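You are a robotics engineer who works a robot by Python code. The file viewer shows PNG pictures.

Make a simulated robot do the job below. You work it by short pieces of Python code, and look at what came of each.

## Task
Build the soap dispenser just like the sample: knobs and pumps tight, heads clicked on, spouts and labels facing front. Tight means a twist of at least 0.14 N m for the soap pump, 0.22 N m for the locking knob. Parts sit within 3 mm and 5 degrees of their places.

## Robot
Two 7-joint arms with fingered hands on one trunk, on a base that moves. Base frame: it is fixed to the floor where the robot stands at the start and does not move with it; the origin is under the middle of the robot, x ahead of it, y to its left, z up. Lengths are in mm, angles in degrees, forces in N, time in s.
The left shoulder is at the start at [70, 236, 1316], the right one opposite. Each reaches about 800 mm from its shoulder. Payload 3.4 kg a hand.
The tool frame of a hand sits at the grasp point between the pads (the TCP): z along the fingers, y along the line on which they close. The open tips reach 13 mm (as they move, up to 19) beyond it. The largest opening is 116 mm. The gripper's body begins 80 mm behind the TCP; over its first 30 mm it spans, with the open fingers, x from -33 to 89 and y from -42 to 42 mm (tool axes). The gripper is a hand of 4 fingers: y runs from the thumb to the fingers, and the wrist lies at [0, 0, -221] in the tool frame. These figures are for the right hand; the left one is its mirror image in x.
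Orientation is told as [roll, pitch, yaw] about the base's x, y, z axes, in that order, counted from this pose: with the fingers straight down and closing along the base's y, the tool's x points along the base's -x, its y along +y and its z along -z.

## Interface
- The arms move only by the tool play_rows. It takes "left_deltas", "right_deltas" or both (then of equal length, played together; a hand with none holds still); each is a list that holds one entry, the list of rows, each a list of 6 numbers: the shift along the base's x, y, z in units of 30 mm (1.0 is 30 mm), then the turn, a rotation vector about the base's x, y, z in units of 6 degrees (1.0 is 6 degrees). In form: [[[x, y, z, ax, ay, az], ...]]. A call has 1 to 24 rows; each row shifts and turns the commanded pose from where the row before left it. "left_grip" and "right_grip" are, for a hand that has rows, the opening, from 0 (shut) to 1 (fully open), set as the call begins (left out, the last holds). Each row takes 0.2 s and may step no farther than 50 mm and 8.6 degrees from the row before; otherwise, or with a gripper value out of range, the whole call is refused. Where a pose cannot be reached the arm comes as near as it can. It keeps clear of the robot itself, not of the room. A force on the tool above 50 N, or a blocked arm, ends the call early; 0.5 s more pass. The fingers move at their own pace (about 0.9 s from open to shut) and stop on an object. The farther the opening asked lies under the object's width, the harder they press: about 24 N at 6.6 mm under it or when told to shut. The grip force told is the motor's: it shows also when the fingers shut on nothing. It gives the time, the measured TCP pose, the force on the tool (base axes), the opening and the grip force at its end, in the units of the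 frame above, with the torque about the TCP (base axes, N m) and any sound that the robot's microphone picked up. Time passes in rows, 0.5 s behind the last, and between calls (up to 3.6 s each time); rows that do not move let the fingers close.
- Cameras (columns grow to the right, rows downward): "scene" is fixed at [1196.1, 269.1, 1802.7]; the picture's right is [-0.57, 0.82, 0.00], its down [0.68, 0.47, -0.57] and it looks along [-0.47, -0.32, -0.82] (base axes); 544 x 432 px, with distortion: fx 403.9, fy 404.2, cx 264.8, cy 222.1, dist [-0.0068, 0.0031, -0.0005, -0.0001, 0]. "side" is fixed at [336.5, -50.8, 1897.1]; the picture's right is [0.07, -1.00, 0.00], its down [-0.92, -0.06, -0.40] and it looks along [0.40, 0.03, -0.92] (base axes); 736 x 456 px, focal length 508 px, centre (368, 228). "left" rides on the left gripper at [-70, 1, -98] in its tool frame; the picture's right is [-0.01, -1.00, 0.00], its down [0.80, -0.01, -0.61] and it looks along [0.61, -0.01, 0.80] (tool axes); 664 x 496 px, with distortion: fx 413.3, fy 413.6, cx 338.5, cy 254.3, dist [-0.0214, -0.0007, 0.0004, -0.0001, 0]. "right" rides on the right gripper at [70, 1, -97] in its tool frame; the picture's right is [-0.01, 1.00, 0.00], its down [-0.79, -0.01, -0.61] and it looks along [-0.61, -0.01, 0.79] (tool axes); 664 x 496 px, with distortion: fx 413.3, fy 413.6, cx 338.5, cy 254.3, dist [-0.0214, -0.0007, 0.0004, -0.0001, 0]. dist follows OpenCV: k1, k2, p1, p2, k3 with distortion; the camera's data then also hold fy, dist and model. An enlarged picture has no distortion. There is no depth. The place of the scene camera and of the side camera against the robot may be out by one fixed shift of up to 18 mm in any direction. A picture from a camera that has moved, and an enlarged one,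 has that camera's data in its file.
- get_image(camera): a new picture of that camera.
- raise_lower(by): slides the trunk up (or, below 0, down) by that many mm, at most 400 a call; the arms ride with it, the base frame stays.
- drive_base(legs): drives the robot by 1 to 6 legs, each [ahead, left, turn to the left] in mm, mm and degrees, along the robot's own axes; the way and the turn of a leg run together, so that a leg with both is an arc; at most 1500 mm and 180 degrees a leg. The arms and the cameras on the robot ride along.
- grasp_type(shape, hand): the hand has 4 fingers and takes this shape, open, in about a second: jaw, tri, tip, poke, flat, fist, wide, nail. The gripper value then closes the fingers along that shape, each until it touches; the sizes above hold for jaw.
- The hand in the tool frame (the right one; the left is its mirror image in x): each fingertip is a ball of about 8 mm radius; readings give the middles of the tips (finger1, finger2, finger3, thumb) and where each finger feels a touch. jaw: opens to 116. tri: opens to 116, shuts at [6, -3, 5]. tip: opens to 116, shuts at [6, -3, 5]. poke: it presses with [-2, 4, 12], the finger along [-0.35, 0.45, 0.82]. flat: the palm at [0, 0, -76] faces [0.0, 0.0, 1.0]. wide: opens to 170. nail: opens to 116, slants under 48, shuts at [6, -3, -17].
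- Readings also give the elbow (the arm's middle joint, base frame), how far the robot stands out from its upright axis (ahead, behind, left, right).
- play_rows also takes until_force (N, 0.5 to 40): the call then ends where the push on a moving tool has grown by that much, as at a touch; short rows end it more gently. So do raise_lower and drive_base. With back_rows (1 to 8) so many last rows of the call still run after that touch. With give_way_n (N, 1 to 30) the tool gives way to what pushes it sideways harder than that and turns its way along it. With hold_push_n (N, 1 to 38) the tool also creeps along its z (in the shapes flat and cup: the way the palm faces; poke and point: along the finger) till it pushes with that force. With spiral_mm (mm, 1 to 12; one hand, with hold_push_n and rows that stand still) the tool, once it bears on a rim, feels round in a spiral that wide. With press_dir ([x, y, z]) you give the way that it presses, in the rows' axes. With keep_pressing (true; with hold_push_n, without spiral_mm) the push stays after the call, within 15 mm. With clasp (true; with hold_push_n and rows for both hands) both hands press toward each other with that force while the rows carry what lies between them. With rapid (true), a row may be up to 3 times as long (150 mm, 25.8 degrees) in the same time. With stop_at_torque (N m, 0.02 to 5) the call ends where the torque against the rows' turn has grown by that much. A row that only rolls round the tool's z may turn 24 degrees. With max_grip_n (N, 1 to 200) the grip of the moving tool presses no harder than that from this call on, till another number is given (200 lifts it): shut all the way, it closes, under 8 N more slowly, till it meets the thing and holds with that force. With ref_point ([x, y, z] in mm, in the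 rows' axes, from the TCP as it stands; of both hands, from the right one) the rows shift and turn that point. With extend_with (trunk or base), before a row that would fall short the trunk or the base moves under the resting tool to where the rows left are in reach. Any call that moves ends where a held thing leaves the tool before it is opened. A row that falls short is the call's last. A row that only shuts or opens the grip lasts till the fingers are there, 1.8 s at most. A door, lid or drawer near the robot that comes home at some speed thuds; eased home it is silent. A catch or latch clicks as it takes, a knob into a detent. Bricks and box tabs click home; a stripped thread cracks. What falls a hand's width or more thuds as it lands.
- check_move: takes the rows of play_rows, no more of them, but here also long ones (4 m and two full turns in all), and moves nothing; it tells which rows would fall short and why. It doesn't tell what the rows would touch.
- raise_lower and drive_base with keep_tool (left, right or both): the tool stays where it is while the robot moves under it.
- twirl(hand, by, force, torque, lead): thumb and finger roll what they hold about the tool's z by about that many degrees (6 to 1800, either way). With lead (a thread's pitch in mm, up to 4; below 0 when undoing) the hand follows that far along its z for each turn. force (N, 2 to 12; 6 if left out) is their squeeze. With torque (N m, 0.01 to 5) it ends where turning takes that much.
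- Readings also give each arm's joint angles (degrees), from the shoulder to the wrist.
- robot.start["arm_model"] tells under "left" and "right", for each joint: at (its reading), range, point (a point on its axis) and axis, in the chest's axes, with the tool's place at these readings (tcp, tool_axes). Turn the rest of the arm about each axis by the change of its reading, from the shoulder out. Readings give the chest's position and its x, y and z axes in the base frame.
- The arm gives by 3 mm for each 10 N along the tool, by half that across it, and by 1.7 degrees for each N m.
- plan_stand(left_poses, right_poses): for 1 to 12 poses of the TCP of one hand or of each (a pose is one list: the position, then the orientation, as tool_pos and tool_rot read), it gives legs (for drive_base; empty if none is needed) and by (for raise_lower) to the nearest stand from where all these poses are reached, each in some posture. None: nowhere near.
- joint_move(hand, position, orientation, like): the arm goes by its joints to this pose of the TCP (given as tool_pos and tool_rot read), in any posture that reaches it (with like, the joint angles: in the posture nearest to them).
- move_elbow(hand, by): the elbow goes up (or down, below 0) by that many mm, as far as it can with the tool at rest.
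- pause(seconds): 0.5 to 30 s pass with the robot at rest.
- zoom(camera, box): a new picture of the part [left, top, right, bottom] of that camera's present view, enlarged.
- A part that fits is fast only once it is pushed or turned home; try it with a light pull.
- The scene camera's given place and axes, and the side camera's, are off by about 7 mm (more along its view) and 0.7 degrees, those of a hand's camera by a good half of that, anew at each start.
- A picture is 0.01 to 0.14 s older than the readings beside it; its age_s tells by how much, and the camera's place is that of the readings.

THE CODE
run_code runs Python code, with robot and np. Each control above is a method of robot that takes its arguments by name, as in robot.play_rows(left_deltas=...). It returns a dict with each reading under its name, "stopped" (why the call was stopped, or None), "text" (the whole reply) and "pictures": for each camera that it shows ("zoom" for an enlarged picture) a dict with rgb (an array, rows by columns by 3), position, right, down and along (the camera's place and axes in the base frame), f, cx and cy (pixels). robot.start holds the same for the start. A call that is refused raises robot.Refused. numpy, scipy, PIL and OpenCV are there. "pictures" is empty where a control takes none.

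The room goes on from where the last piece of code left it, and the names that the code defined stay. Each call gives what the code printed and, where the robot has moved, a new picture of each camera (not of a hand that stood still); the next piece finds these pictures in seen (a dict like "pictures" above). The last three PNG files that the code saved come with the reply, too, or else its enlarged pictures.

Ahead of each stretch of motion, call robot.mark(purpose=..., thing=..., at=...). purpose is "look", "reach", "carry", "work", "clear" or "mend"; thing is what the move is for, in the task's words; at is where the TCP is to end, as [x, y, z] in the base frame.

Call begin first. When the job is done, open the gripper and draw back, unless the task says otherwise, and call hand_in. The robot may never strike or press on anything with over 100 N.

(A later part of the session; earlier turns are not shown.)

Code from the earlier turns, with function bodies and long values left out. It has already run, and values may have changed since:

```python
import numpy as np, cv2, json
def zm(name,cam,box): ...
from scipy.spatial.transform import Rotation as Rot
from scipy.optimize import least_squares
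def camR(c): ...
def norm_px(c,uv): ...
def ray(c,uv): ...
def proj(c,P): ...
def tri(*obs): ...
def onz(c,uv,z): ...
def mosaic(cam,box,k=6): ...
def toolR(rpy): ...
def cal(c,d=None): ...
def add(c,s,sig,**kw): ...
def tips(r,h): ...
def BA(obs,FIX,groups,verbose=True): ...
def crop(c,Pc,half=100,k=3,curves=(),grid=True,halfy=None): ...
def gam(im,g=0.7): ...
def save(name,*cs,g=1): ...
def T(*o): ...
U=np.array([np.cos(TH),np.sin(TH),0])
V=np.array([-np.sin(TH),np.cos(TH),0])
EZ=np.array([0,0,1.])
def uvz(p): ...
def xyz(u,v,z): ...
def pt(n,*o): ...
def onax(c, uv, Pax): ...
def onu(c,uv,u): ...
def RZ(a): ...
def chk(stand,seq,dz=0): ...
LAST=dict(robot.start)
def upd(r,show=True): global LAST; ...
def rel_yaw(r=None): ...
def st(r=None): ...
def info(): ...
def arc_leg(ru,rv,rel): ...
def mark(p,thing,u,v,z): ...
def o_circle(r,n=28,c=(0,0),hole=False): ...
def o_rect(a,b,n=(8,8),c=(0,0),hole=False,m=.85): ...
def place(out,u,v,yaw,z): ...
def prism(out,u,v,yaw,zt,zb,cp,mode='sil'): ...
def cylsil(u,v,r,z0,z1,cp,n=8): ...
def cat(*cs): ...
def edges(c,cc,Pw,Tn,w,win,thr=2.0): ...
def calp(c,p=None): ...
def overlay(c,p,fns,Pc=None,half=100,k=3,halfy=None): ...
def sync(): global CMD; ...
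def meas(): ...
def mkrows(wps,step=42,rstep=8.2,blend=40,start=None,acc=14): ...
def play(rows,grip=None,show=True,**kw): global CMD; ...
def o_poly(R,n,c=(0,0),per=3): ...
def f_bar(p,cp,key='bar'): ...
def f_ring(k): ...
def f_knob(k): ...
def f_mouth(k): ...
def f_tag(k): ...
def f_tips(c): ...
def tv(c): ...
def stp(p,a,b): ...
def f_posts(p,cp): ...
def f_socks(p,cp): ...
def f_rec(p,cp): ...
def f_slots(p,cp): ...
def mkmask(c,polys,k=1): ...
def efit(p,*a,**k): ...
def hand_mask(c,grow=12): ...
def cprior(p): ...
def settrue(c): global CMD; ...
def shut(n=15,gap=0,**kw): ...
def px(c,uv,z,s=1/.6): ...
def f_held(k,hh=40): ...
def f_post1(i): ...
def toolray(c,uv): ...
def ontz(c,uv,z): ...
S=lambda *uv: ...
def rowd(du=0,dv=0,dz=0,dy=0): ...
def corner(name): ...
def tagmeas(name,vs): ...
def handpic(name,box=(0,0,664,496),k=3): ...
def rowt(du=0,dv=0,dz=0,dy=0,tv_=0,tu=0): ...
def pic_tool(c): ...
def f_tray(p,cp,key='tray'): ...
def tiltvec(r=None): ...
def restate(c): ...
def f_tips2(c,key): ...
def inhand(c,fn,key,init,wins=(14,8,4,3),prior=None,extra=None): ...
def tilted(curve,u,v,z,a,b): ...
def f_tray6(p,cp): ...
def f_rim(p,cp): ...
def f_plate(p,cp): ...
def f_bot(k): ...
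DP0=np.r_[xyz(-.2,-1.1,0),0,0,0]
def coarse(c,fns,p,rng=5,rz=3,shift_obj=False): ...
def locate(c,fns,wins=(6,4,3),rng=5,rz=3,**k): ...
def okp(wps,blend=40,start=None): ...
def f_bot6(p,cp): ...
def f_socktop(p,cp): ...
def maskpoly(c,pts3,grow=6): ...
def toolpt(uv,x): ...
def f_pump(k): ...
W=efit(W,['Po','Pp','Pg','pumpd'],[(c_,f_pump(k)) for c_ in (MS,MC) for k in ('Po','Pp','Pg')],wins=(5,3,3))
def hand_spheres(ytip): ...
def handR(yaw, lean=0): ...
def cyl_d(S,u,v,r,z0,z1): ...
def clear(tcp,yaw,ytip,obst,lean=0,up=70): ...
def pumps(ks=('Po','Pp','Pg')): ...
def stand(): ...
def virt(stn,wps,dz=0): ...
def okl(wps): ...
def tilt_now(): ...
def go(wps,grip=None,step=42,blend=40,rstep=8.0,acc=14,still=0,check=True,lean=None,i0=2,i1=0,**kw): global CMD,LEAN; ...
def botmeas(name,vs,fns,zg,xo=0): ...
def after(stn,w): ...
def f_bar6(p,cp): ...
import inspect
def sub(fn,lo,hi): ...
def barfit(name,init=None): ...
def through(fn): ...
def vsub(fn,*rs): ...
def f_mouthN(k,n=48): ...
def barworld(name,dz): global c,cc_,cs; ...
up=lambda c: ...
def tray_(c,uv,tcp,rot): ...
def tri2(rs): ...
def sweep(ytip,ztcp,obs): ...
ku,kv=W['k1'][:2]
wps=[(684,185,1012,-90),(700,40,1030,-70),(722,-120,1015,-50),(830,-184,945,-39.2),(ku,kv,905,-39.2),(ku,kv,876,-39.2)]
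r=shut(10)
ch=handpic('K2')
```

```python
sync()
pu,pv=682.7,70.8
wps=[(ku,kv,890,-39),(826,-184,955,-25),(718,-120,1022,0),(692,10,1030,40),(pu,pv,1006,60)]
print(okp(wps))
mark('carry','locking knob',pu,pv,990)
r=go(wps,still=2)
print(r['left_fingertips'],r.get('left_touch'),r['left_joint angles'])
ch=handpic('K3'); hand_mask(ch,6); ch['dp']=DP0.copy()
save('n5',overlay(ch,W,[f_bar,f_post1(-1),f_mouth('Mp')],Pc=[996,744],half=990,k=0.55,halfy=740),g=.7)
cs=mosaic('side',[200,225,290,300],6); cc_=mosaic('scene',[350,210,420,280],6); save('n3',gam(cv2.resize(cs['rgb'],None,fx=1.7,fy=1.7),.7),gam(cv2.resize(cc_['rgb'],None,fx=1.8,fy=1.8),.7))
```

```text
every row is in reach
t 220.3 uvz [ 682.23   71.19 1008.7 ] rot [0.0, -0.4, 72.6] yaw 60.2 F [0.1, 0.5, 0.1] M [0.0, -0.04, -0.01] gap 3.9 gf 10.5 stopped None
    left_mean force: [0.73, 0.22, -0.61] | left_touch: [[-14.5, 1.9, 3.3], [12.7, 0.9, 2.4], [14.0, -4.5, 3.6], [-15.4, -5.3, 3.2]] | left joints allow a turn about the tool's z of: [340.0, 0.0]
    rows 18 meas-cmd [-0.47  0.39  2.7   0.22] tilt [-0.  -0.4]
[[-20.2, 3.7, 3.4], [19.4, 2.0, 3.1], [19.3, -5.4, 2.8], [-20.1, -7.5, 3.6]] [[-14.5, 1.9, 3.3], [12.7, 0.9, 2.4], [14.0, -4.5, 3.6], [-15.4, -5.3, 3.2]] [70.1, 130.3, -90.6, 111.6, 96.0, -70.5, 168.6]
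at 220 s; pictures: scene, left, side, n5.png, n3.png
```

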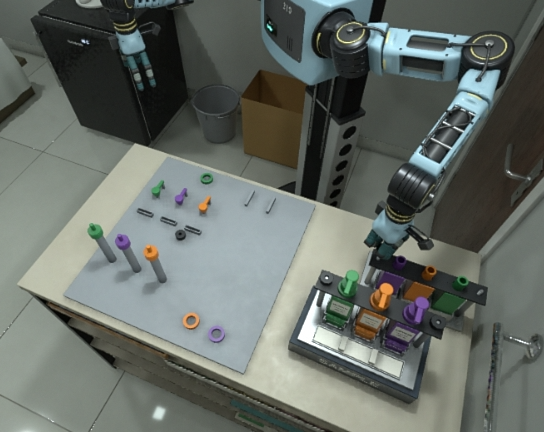

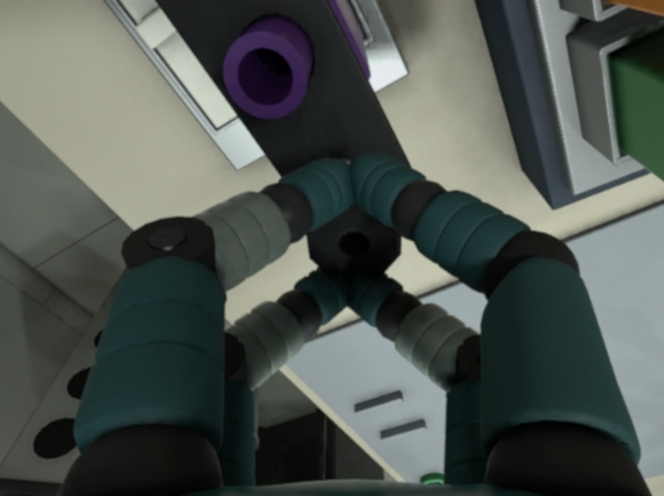

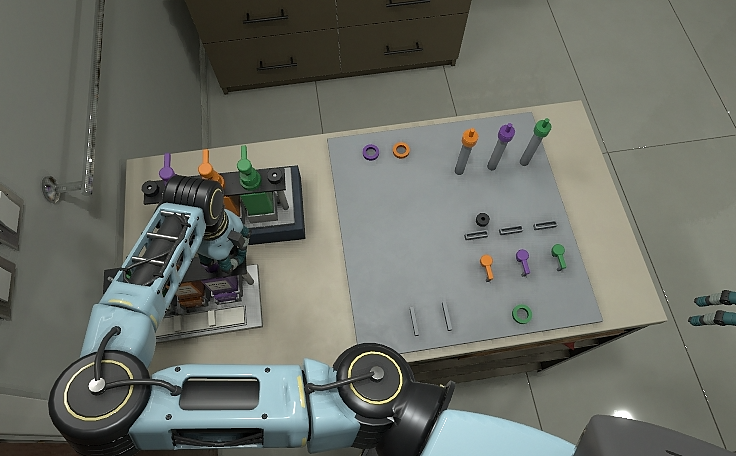

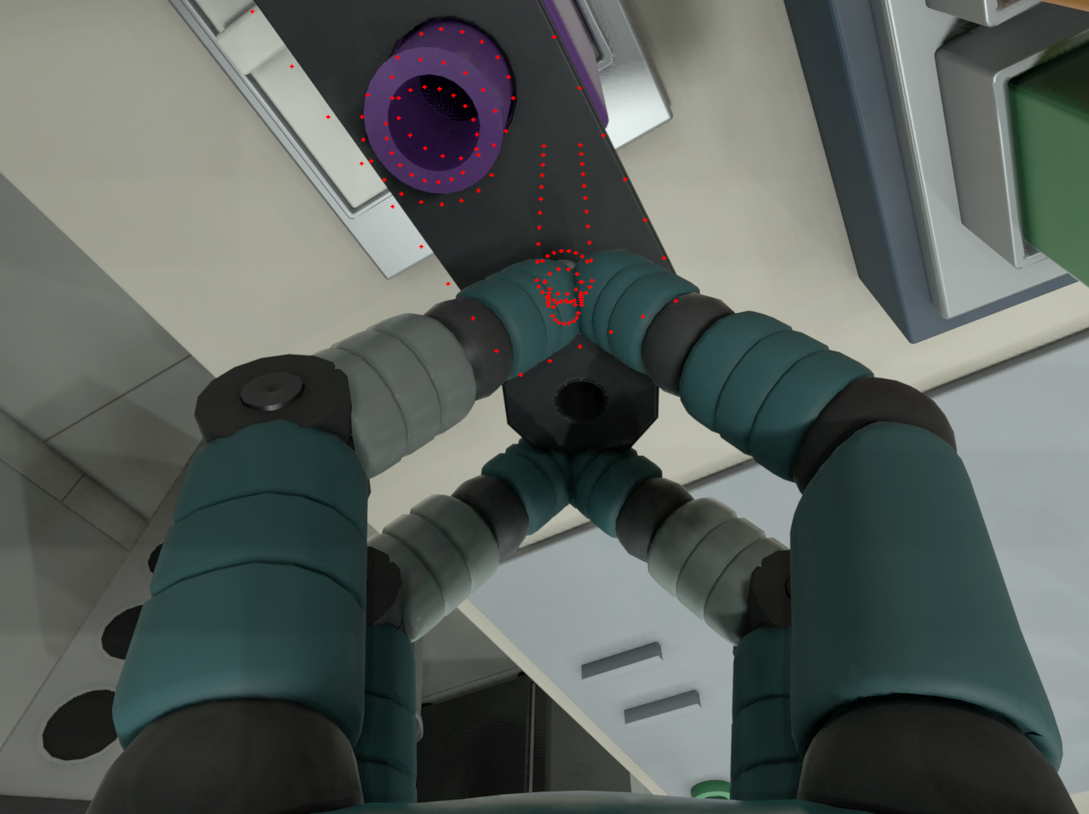

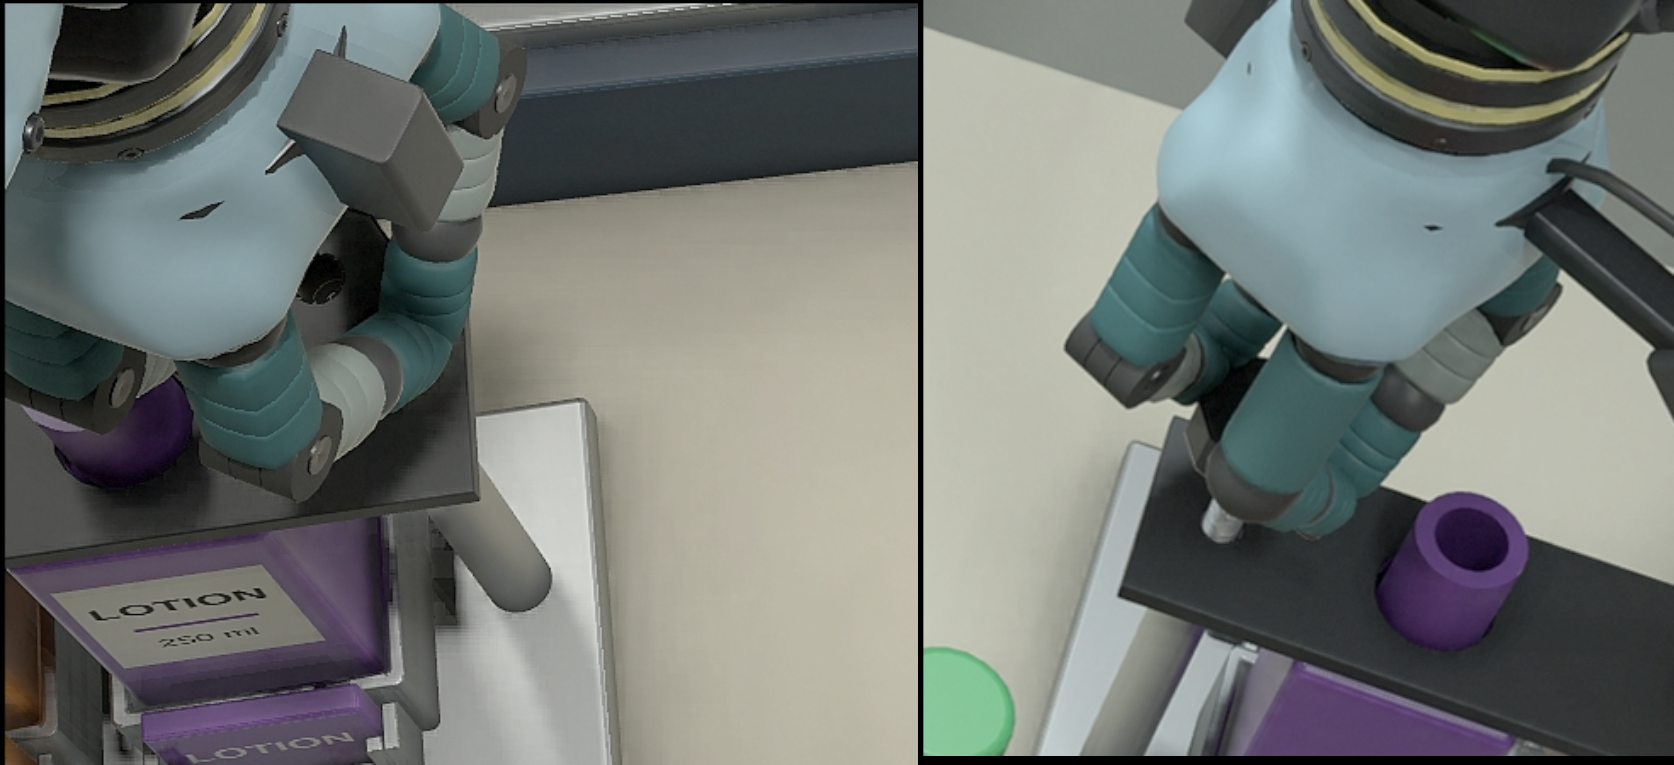

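```python
def f_barside(p,cp):
    u,v,yaw,z=p['bar']; return prism(o_rect(135,24,(60,8),m=.97),u,v,yaw,z,z,cp,'top')
p=dict(W); p['dp_K3']=DP0+np.r_[xyz(0,0,0),0,0,0]
# purple neck from the scene camera first
qn=efit(p,['Mp'],[(cc_,f_mouthN('Mp',24))],wins=(6,4,3),prior=lambda p:[(p['Mp'][2:]-987.3)/.1],thr=1); print(qn['Mp']); W['Mp']=qn['Mp'].copy()
locate(ch,[f_mouthN('Mp',32),f_barside],wins=(12,6,4,3))
big=crop(ch,[1055,725],170,3,halfy=130); save('n4',big,g=.45)
save('n5',overlay(ch,W,[f_barside,f_mouth('Mp')],Pc=[996,400],half=500,k=0.9,halfy=400),g=.7)
```

```text
fit [(44, 0.1)]
[682.92 119.21 987.3 ]
fit [(52, 0.28), (14, 0.1)]
dp [-1.47 -2.33  1.06] [-0.01 -0.06 -0.04] sd [0.11 0.08 0.26 0.14 0.08 0.11]
true TCP [ 681.72   69.86 1008.17   60.09]
at 220 s; pictures: n4.png, n5.png
```

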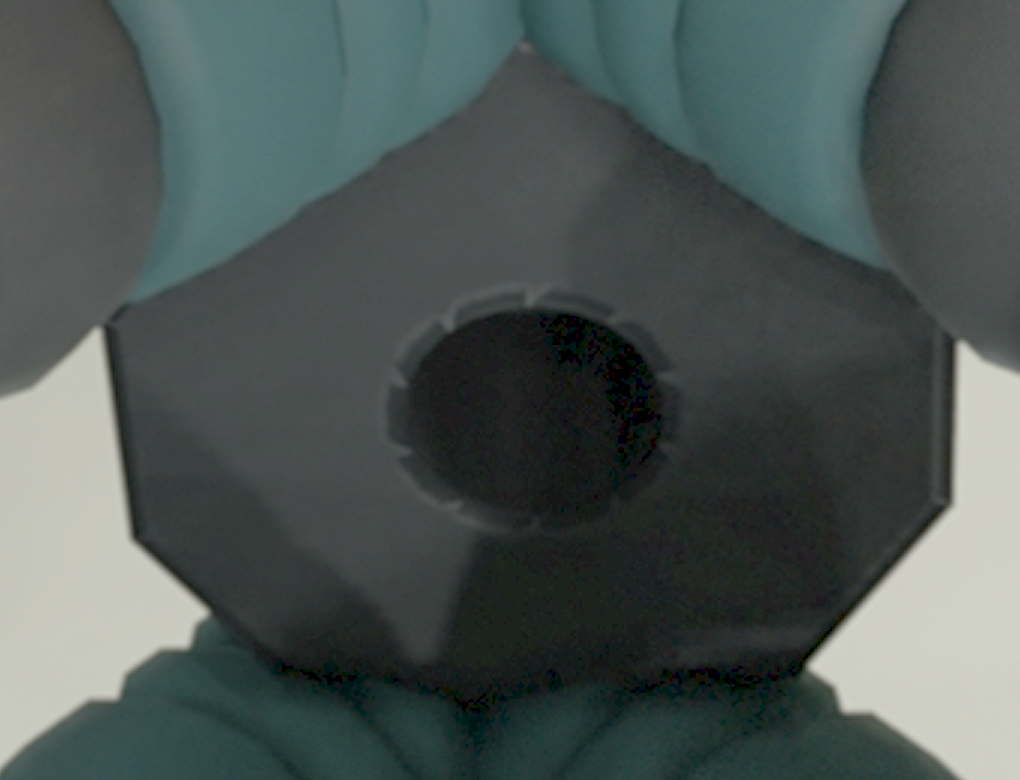

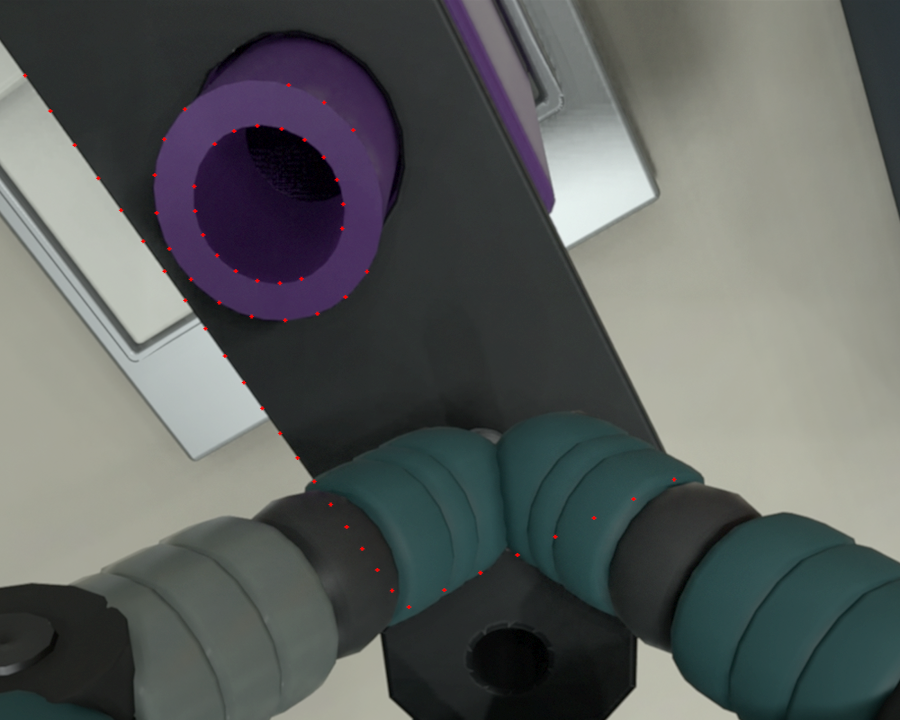

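```python
def knobpnp(big,verts,centre,R0=15.,n=10,zt=0.,notch=None,rn=4.55):
    cc=calp(big); t=uvz(big['tcp']+big['dp'][:3]); best=None
    def pts(x,idx,R_,dz):
        a=np.radians(x[3]+360/n*np.array(idx)); L=np.c_[R_*np.cos(a),R_*np.sin(a),np.full(len(a),dz)]
        return (Rot.from_rotvec(np.radians([x[4],x[5],0])).apply(L)+x[:3])@np.array([U,V,EZ])
    x=np.r_[t[:2],t[2]-zt,0,0,0]
    for y0 in np.arange(0,360/n,4):
        x0=x.copy(); x0[3]=y0; allp=proj(cc,pts(x0,range(n),R0,-.4)); sh=np.array(centre)-proj(cc,xyz(*x0[:3]))
        idx=[int(np.argmin(np.linalg.norm(allp+sh-v_,axis=1))) for v_ in verts]
        if notch is not None:
            alln=proj(cc,pts(x0,range(n),rn,0)); idn=[int(np.argmin(np.linalg.norm(alln+sh-v_,axis=1))) for v_ in notch]
        def res(x):
            r=[(proj(cc,pts(x,idx,R0,-.4))-np.array(verts)).ravel()/3,(proj(cc,xyz(*x[:3]))-np.array(centre))/2,x[4:]/15]
            if notch is not None: r.append((proj(cc,pts(x,idn,rn,-.15))-np.array(notch)).ravel()/6)
            return np.concatenate(r)
        s=least_squares(res,x0)
        if best is None or s.cost<best.cost: best=s
    sd=np.sqrt(np.diag(np.linalg.inv(best.jac.T@best.jac)))
    R=toolR(big['state']['left_tool_rot']); ax=Rot.from_rotvec(np.radians([best.x[4],best.x[5],0])).apply([0,0,1])
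    print('knob',best.x,'sd',sd,'cost',best.cost,'in tool',R.T@xyz(*(best.x[:3]-t)),'bottom',best.x[:3]-18*ax); return best.x
xk=knobpnp(big,[(104,322),(134,539),(802,668),(951,504),(957,326)],(533,410),notch=[(532,297),(618,322),(668,378),(618,500),(536,521),(455,508),(404,452),(398,383),(448,322)])
p=dict(W); p['kk']=np.r_[xk[0],xk[1],xk[3],xk[2]]
def f_knobfull(k,ab=(0,0)):
    def f(p,cp):
        u,v,yaw,z=p[k][:4]; a,b=p[k][4:6] if len(p[k])>4 else ab
        return tilted(cat(prism(o_poly(15,10),u,v,yaw,z-.3,z-.3,cp,'top'),prism(o_poly(15,10),u,v,yaw,z-14,z-14,cp,'top'),prism(o_circle(4.87,14,hole=True),u,v,0,z,z-5,cp,'top')),u,v,z,a,b)
    return f
p['kk']=np.r_[xk[0],xk[1],xk[3],xk[2],xk[4],xk[5]]
save('n3',overlay(cs,p,[f_knobfull('kk')],half=110,k=4),overlay(cc_,p,[f_knobfull('kk')],half=110,k=4),g=.5)
```

```text
knob [ 684.05   68.78 1009.29   28.67    2.3    -5.16] sd [0.11 0.23 0.35 0.36 0.57 0.58] cost 96.94515989176347 in tool [-0.24 -2.55 -1.13] bottom [685.67  69.5  991.38]
at 220 s; pictures: n3.png
```

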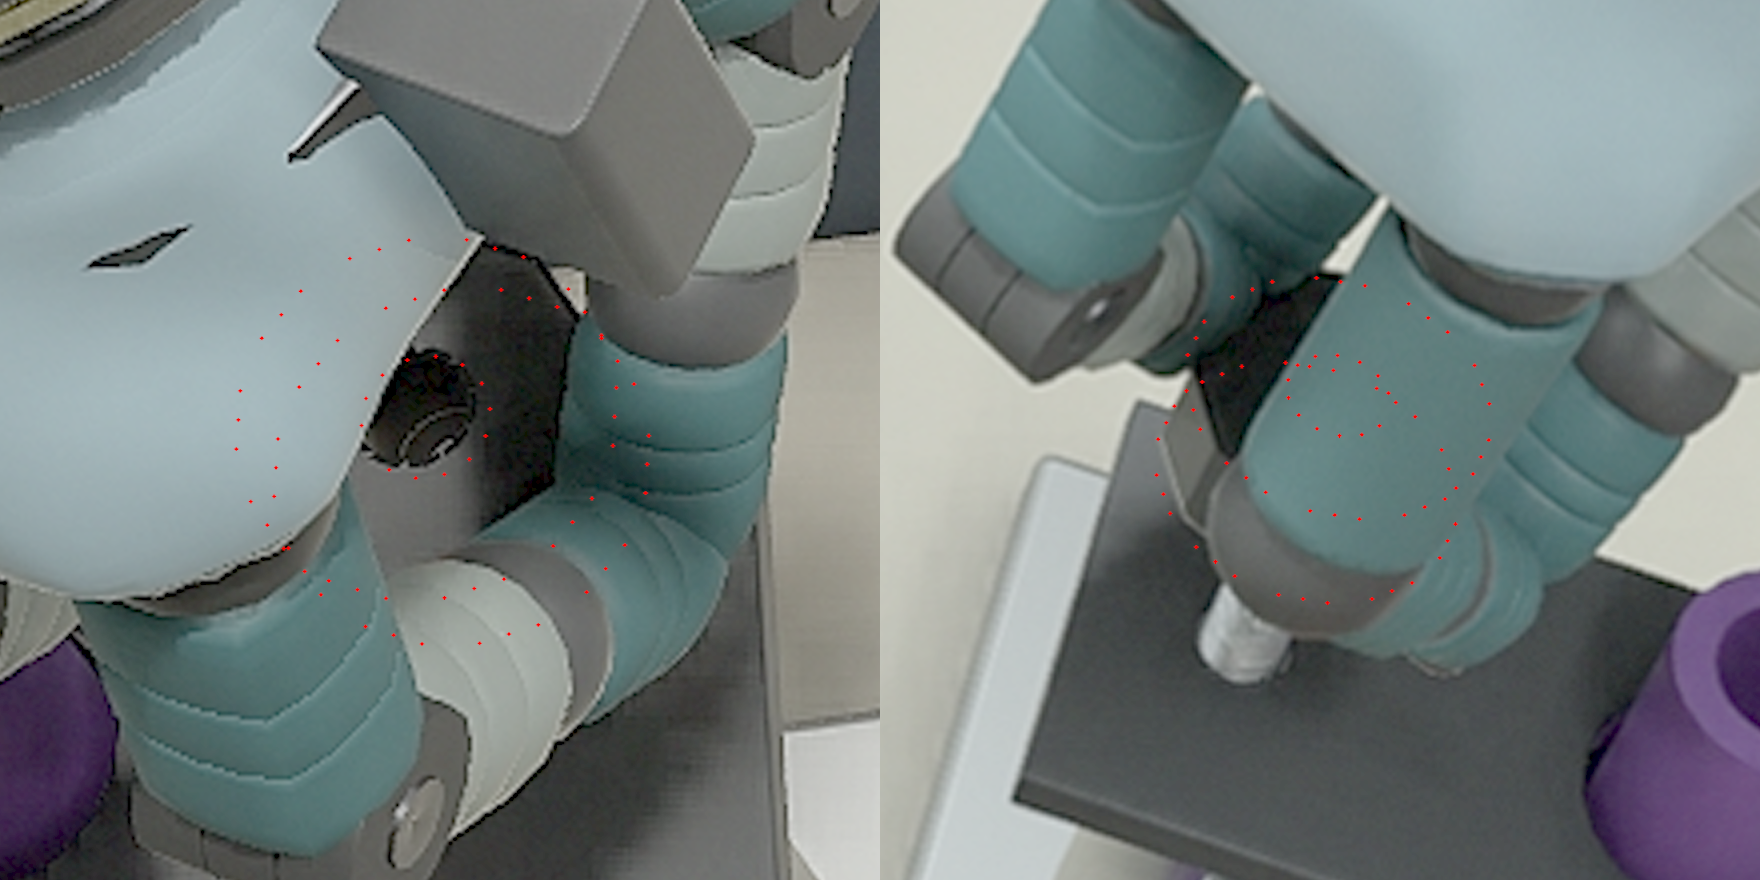

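```python
def polymask(c,poly,off=(0,0),k=1):
    m=np.ones(c['rgb'].shape[:2],np.uint8); cv2.fillPoly(m,[np.array(poly,np.int32)],0); o=dict(c); o['mask']=m; return o
def f_kn(k,top=True,bot=True,hole=4.87,hb=14.):
    def f(p,cp):
        u,v,yaw,z,a,b=p[k]; L=[]
        po=(lambda R:( (np.concatenate([np.array([[np.cos(t0),np.sin(t0)]])*(1-s)*R+np.array([[np.cos(t0+np.pi/5),np.sin(t0+np.pi/5)]])*s*R for t0 in np.arange(10)*np.pi/5 for s in np.linspace(.12,.88,6)])),
                        np.concatenate([np.array([[np.cos(t0+np.pi/10),np.sin(t0+np.pi/10)]]) for t0 in np.arange(10)*np.pi/5 for s in range(6)])))
        th=np.radians(yaw); R2=np.array([[np.cos(th),-np.sin(th)],[np.sin(th),np.cos(th)]])
        for R_,zz,on in ((15,z-.4,top),(15,z-hb,bot),(hole,z-.4,hole>0)):
            if not on: continue
            P2,N2=po(R_); P2=P2@R2.T+[u,v]; N2=N2@R2.T
            Pw=np.c_[P2,np.full(len(P2),zz)]@np.array([U,V,EZ]); Tw=np.c_[-N2[:,1],N2[:,0],np.zeros(len(P2))]@np.array([U,V,EZ]); Nw=np.c_[N2,np.zeros(len(P2))]@np.array([U,V,EZ])
            w=np.ones(len(Pw)) if zz>z-1 else (np.einsum('ij,ij->i',Nw,cp-Pw)>0)*1.
            L.append((Pw,Tw,w))
        return tilted(cat(*L),u,v,z,a,b)
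    return f
bigg=dict(big); bigg['rgb']=cv2.GaussianBlur(gam(big['rgb'],.45),(0,0),1.5); bigg['id']='K3'; bigg.pop('mask',None)
b1=polymask(bigg,[(70,335),(330,335),(360,250),(700,250),(740,335),(990,340),(990,520),(830,680),(780,640),(250,590),(190,610),(90,550)])
s1=crop(cs,xyz(684,69,1005),60,4); s1['rgb']=gam(s1['rgb'],.5); s2=crop(cc_,xyz(684,69,1005),70,4); s2['rgb']=gam(s2['rgb'],.5)
p=dict(W); p['kk']=np.r_[xk[0],xk[1],xk[3],xk[2],0,0]; p['hr']=np.array([4.3])
for tilt0 in ((0,0),(2.3,-5)):
    p['kk'][4:]=tilt0
    q5=efit(p,['kk'],[(b1,f_kn('kk',bot=False,hole=4.25))],wins=(30,18,10,6),sig=1.5,thr=.5); print(q5['kk'],q5['_sd'])
save('n4',overlay(bigg,q5,[f_kn('kk',bot=False,hole=4.25)],Pc=[510,390],half=510,k=1,halfy=390))
save('n3',overlay(s1,q5,[f_kn('kk',hole=4.25)],Pc=[240,240],half=240,k=1.7),overlay(s2,q5,[f_kn('kk',hole=4.25)],Pc=[280,280],half=280,k=1.5))
```

```text
fit [(74, 1.51)]
[ 683.89   68.74   28.85 1008.8    -3.93    0.27] {'kk': array([0.11, 0.19, 0.78, 0.29, 0.64, 0.71])}
fit [(79, 2.38)]
[ 684.14   69.06   28.51 1009.3    -2.27   -0.24] {'kk': array([0.07, 0.14, 0.62, 0.2 , 0.55, 0.49])}
at 220 s; pictures: n4.png, n3.png
```

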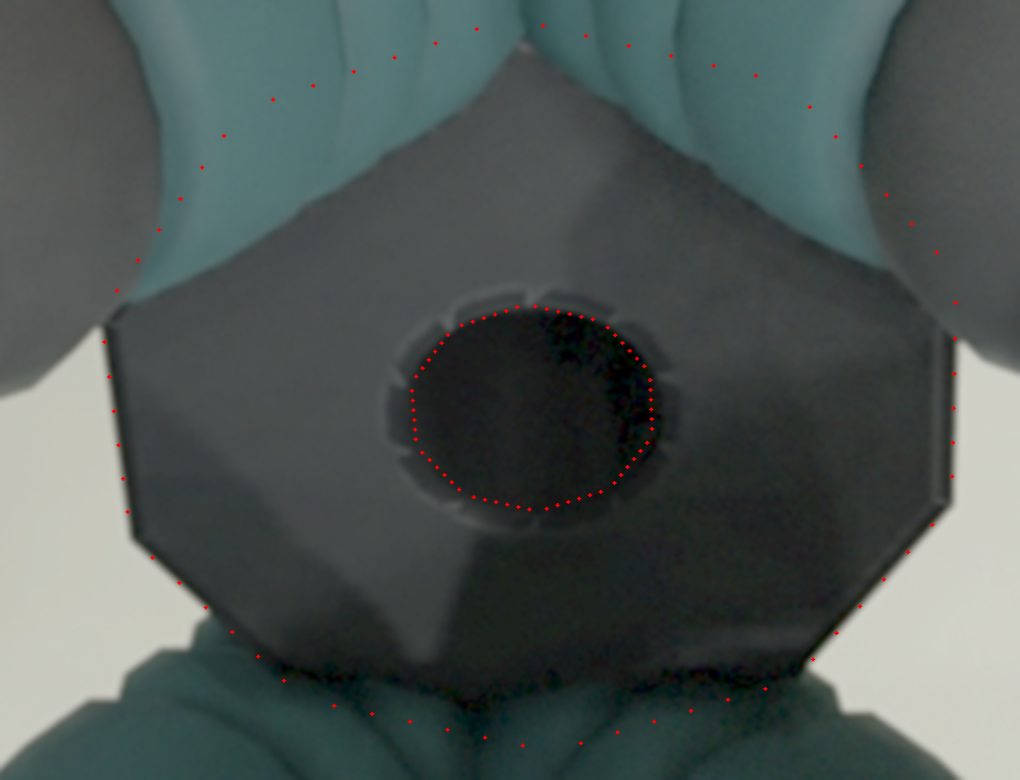

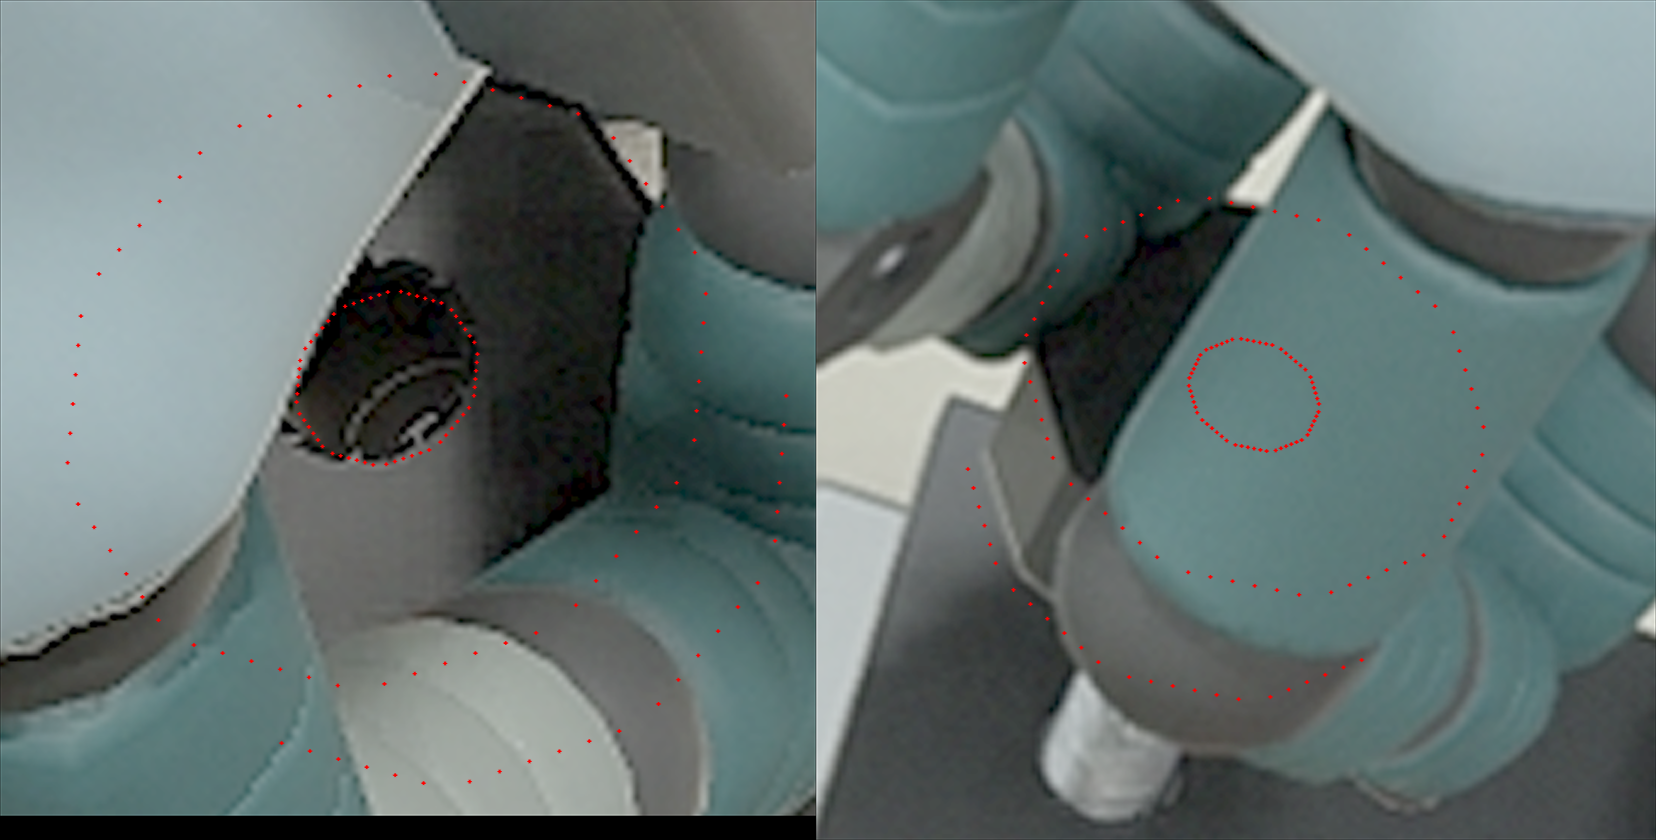

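```python
m0=meas().copy()
r=play([rowd(-.8,.7,-6),rowd(-.4,.4,-6),rowd(0,0,-4),[0.]*6])
print(meas()-m0)
def look_knob(init,name):
    global cs,cc_,ch
    cs=mosaic('side',[200,225,290,300],6); cc_=mosaic('scene',[350,210,420,280],6); ch=handpic(name); hand_mask(ch,6)
    p=dict(W); p['kk']=np.array(init,float); P_=xyz(init[0],init[1],init[3]-5)
    save('n3',gam(overlay(cs,p,[f_kn('kk',hole=4.25,hb=12)],Pc=P_,half=90,k=4.5)['rgb'],.55),gam(overlay(cc_,p,[f_kn('kk',hole=4.25,hb=12)],Pc=P_,half=90,k=4.5)['rgb'],.55))
look_knob([682.7,70.8,28.7,1009.1-16,-2,0],'K4')
locate(ch,[f_mouthN('Mp',32),f_barside],wins=(12,6,4,3))
```

```text
t 221.3 uvz [682.76  71.28 990.7 ] rot [0.0, -0.4, 72.5] yaw 60.1 F [-0.5, 0.4, -0.1] M [-0.06, 0.02, 0.01] gap 3.6 gf 9.9 stopped None
    left_touch: [[-13.8, 3.6, 3.0], [12.5, 0.9, 2.0], [14.3, -4.0, 3.0], [-15.1, -3.6, 2.5]] | left joints allow a turn about the tool's z of: [340.0, 0.0]
[  0.53   0.09 -18.    -0.1 ]
fit [(52, 0.31), (16, 0.16)]
dp [-1.11 -1.65  0.01] [ 0.   -0.13 -0.04] sd [0.1  0.05 0.21 0.13 0.08 0.11]
true TCP [681.03  71.01 992.26  60.14]
at 221 s; pictures: scene, left, side, n3.png
```

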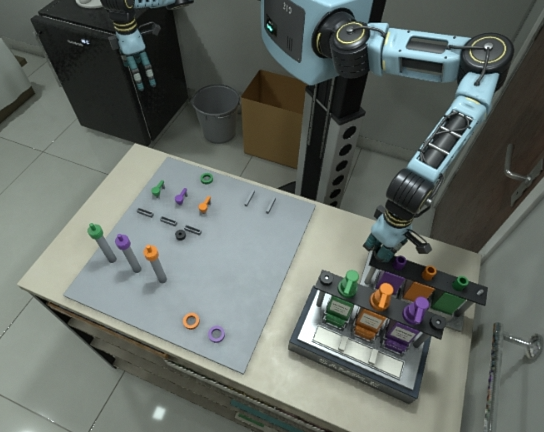

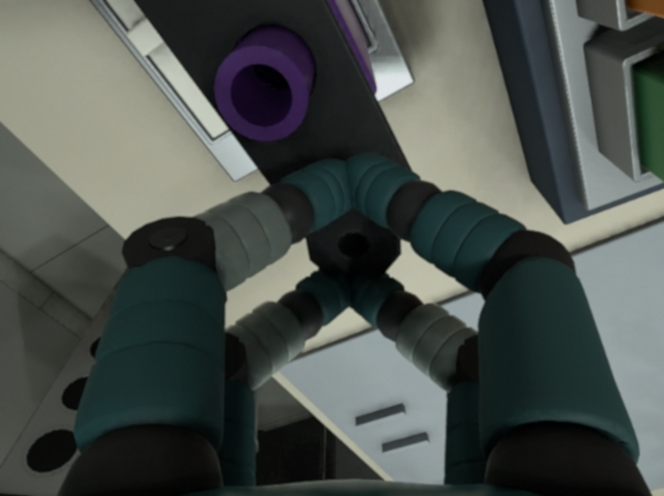

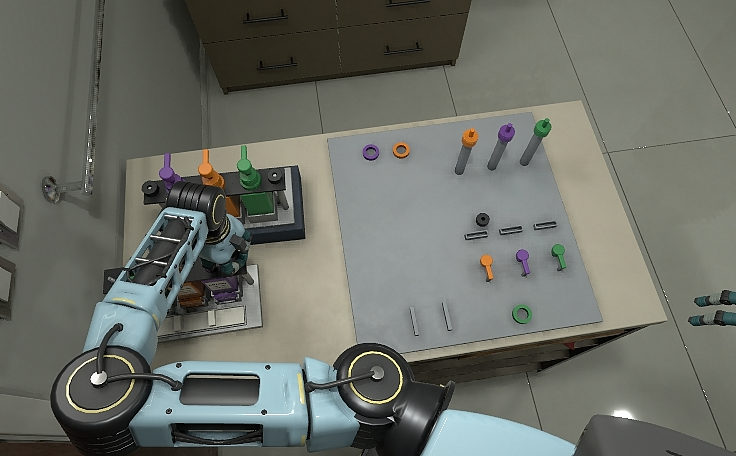

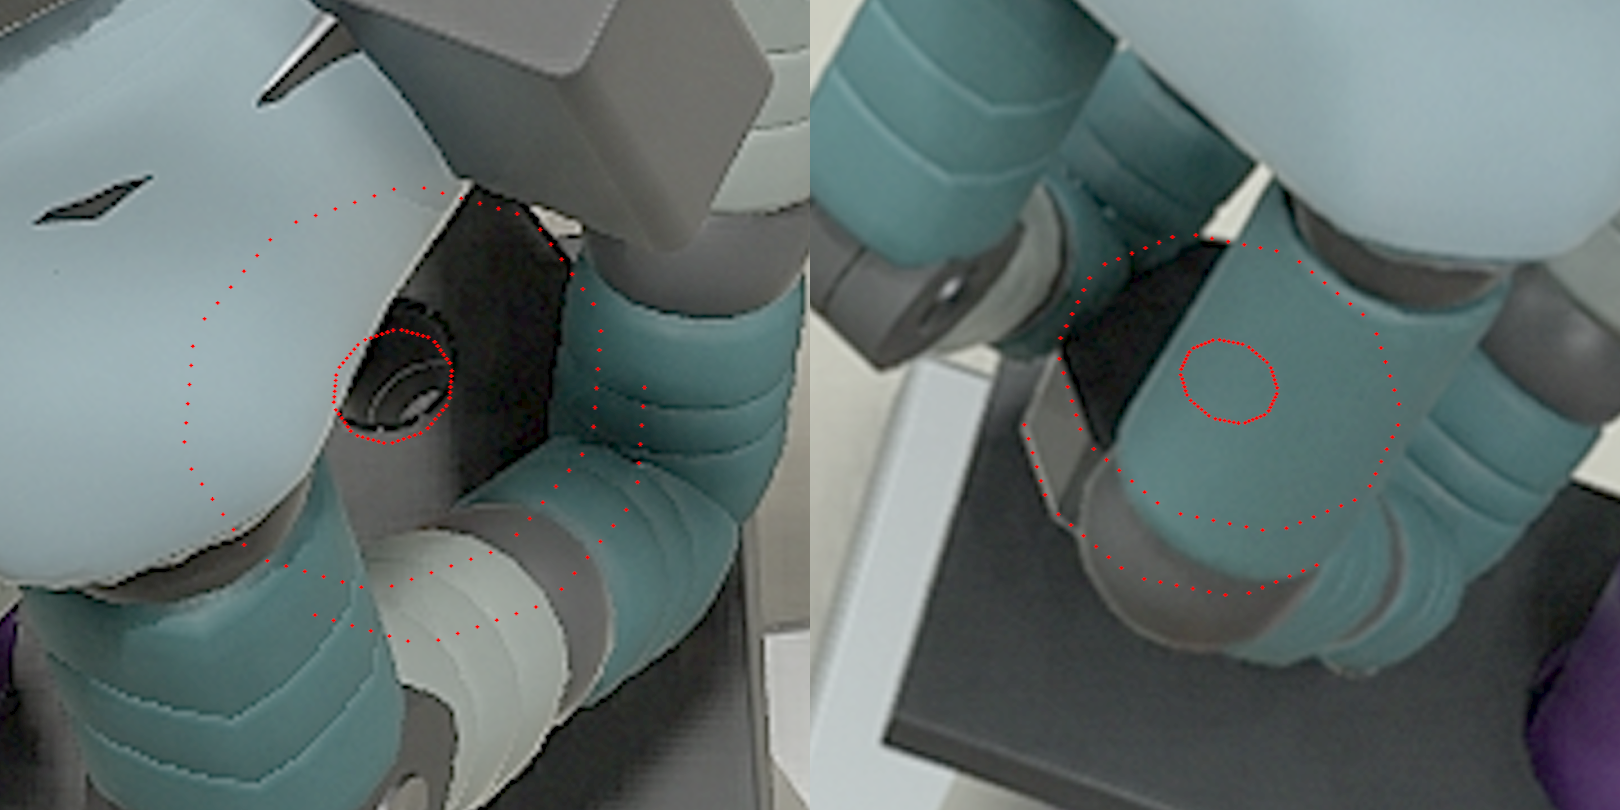

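```python
r=play([rowd(-.5,.2,-1)]+[rowd(0,0,-1)]*4+[rowd(0,0,-1.5)]*7,until_force=2.0)
print(r['left_fingertips'],meas())
look_knob([682.7,70.8,28.7,meas()[2]+1.8,0,0],'K5')
locate(ch,[f_mouthN('Mp',32),f_barside],wins=(12,6,4,3))
big=crop(ch,[1055,725],170,3,halfy=130); save('n4',big,g=.45)
```

```text
t 224.0 uvz [680.82  71.29 980.1 ] rot [0.0, -0.4, 72.5] yaw 60.1 F [-0.1, -2.3, -0.3] M [0.03, 0.0, 0.01] gap 3.2 gf 9.6 stopped stopped in row 11 (left hand): the force on the tool changed by as much as was asked; the commanded pose now lies on the row's line, as far along as the tool got
    left_touch: [[-13.9, 3.4, 2.9], [13.9, 0.1, 1.9], [13.7, -4.7, 2.2], [-15.4, -4.5, 1.5]] | left joints allow a turn about the tool's z of: [340.0, 0.0] | stopped in row 11 (left hand): the force on the tool changed by as much as was asked; the commanded pose now lies on the row's line, as far along as the tool got
[[-18.5, 3.7, 1.3], [18.5, 1.7, 1.7], [19.4, -6.3, 2.0], [-20.0, -3.8, 2.1]] [680.82  71.29 980.1   60.12]
fit [(51, 0.34), (14, 0.09)]
dp [-0.38 -0.99  1.15] [ 0.04 -0.1   0.04] sd [0.1  0.05 0.19 0.14 0.07 0.1 ]
true TCP [679.9   71.13 980.33  60.08]
at 224 s; pictures: scene, left, side, n3.png, n4.png
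```

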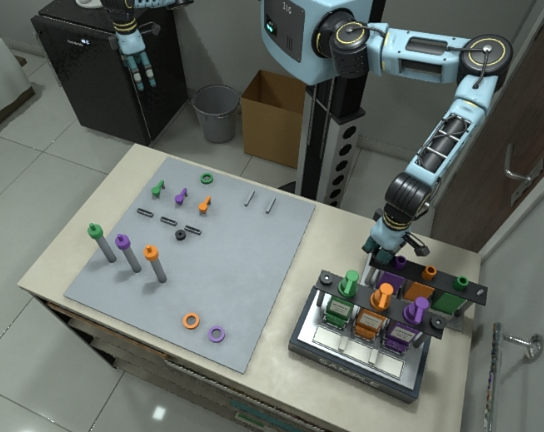

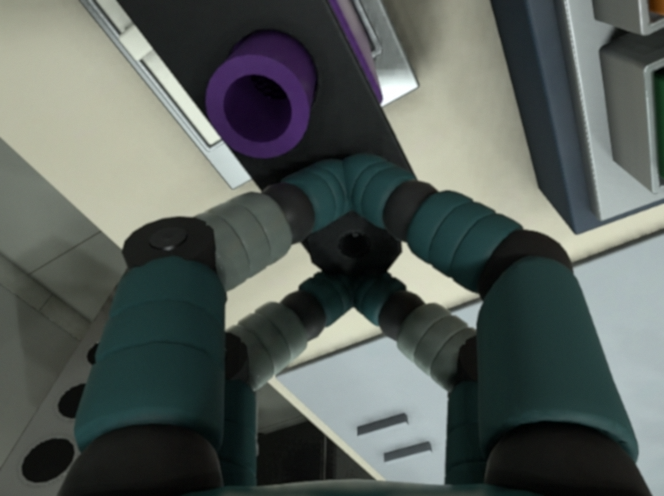

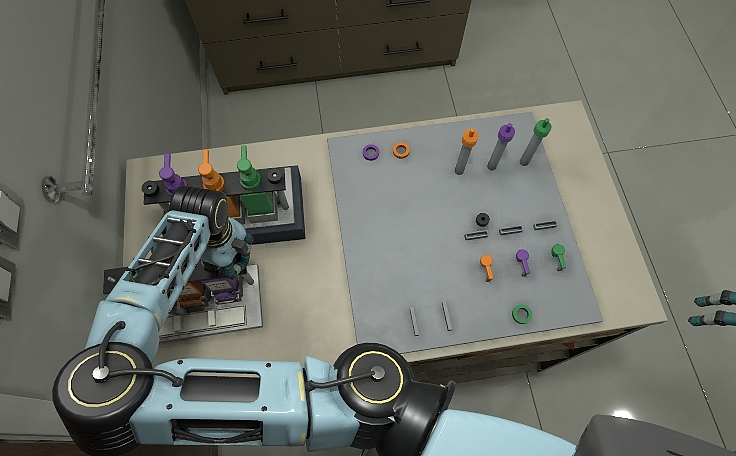

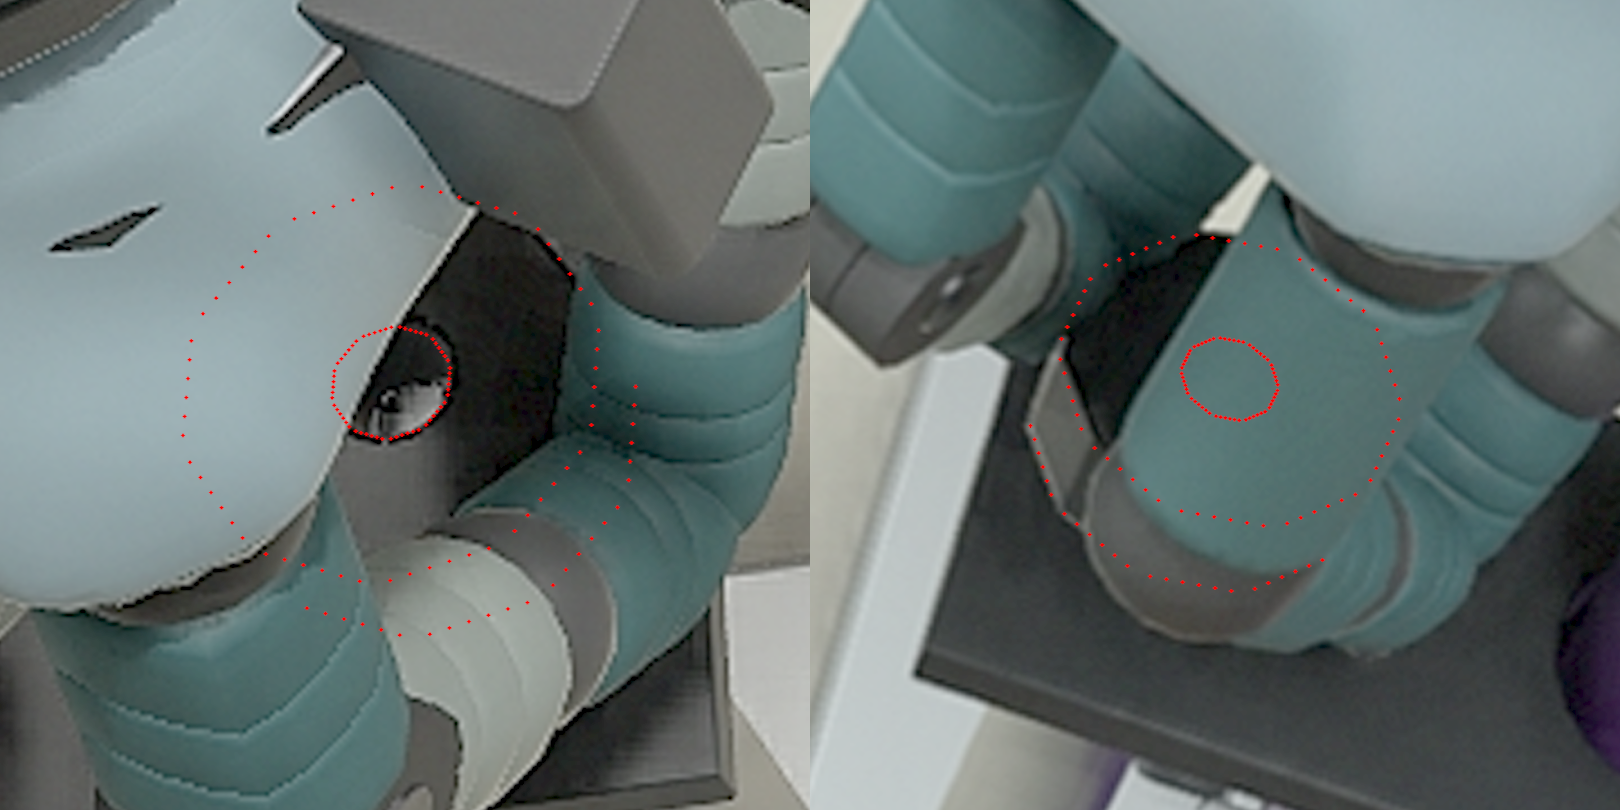

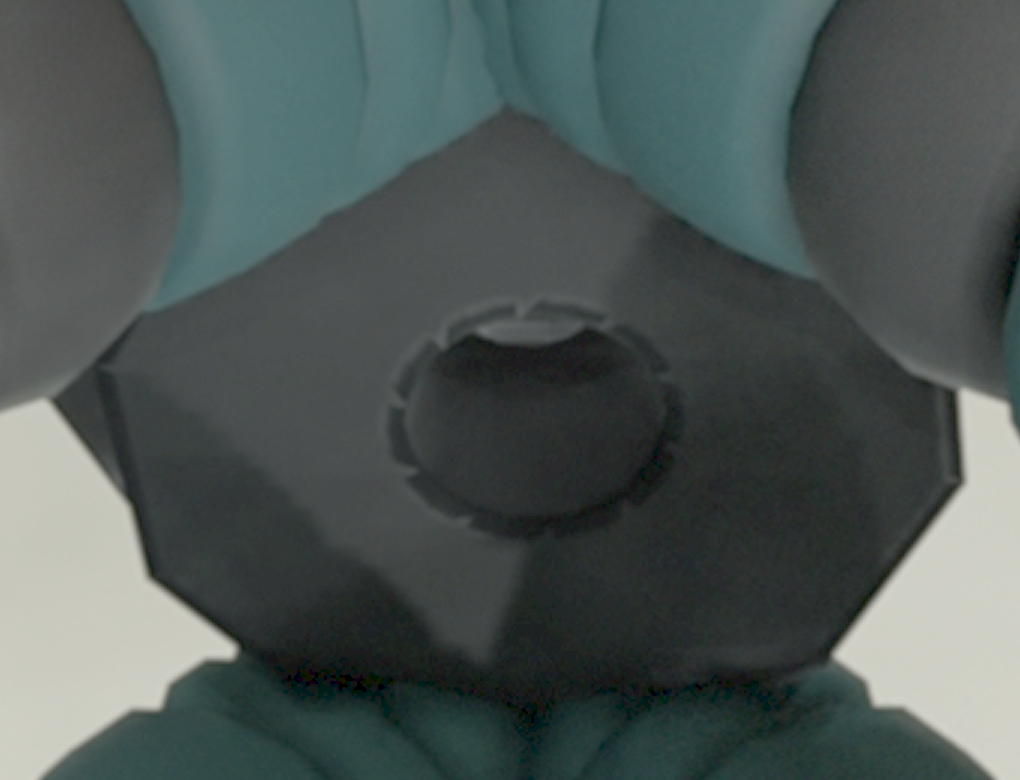

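```python
def rollrows(total,mx=24,ramp=(10,18)):
    s=np.sign(total); T_=abs(total); up=list(ramp); dn=list(ramp[::-1][-1:])
    base=sum(up)+sum(dn)
    if T_<=base: n=max(1,int(np.ceil(T_/ramp[0]))); L=[T_/n]*n
    else:
        n=int(np.ceil((T_-base)/(mx-.1))); L=up+[mx-.1]*n+dn; L=list(np.array(L)*T_/sum(L))
    R=toolR(LAST['left_tool_rot']); ax=-R[:,2]
    return [[0.,0.,0.]+[float(a) for a in ax*s*x/6] for x in L]
def snd(r): 
    for l in r['text'].split('\n'):
        if any(w in l for w in ('sound','hear','click','crack','thud')): print('   >>',l)
mark('work','locking knob',pu,pv,977)
r=play([rowd(1.4,-.15,0),rowd(1.2,-.15,0)]+rollrows(-300),hold_push_n=2.5,stop_at_torque=0.15); snd(r)
print(r['left_fingertips'],meas(),r['left_joint angles'])
look_knob([682.7,70.8,28.7-300,meas()[2]+1.8,0,0],'K6')
big=crop(ch,[1030,725],190,2.7,halfy=150); save('n4',big,g=.45)
```

```text
t 227.8 uvz [682.51  68.26 979.2 ] rot [-0.1, 0.1, 132.0] yaw -240.4 F [-0.4, -6.2, 2.3] M [0.0, -0.04, 0.06] gap 3.2 gf 10.0 stopped None
    left_touch: [[-14.0, 2.9, 2.5], [14.5, 0.9, 0.9], [13.4, -4.1, 2.0], [-15.3, -3.8, -0.4]] | left joints allow a turn about the tool's z of: [40.0, -340.0]
[[-19.5, 4.9, 1.7], [18.5, 1.7, 1.7], [19.8, -4.8, 1.6], [-20.1, -1.4, 1.0]] [ 682.51   68.26  979.2  -240.38] [67.7, 127.8, -94.7, 109.9, 95.8, -64.2, -132.0]
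at 228 s; pictures: scene, left, side, n3.png, n4.png
```

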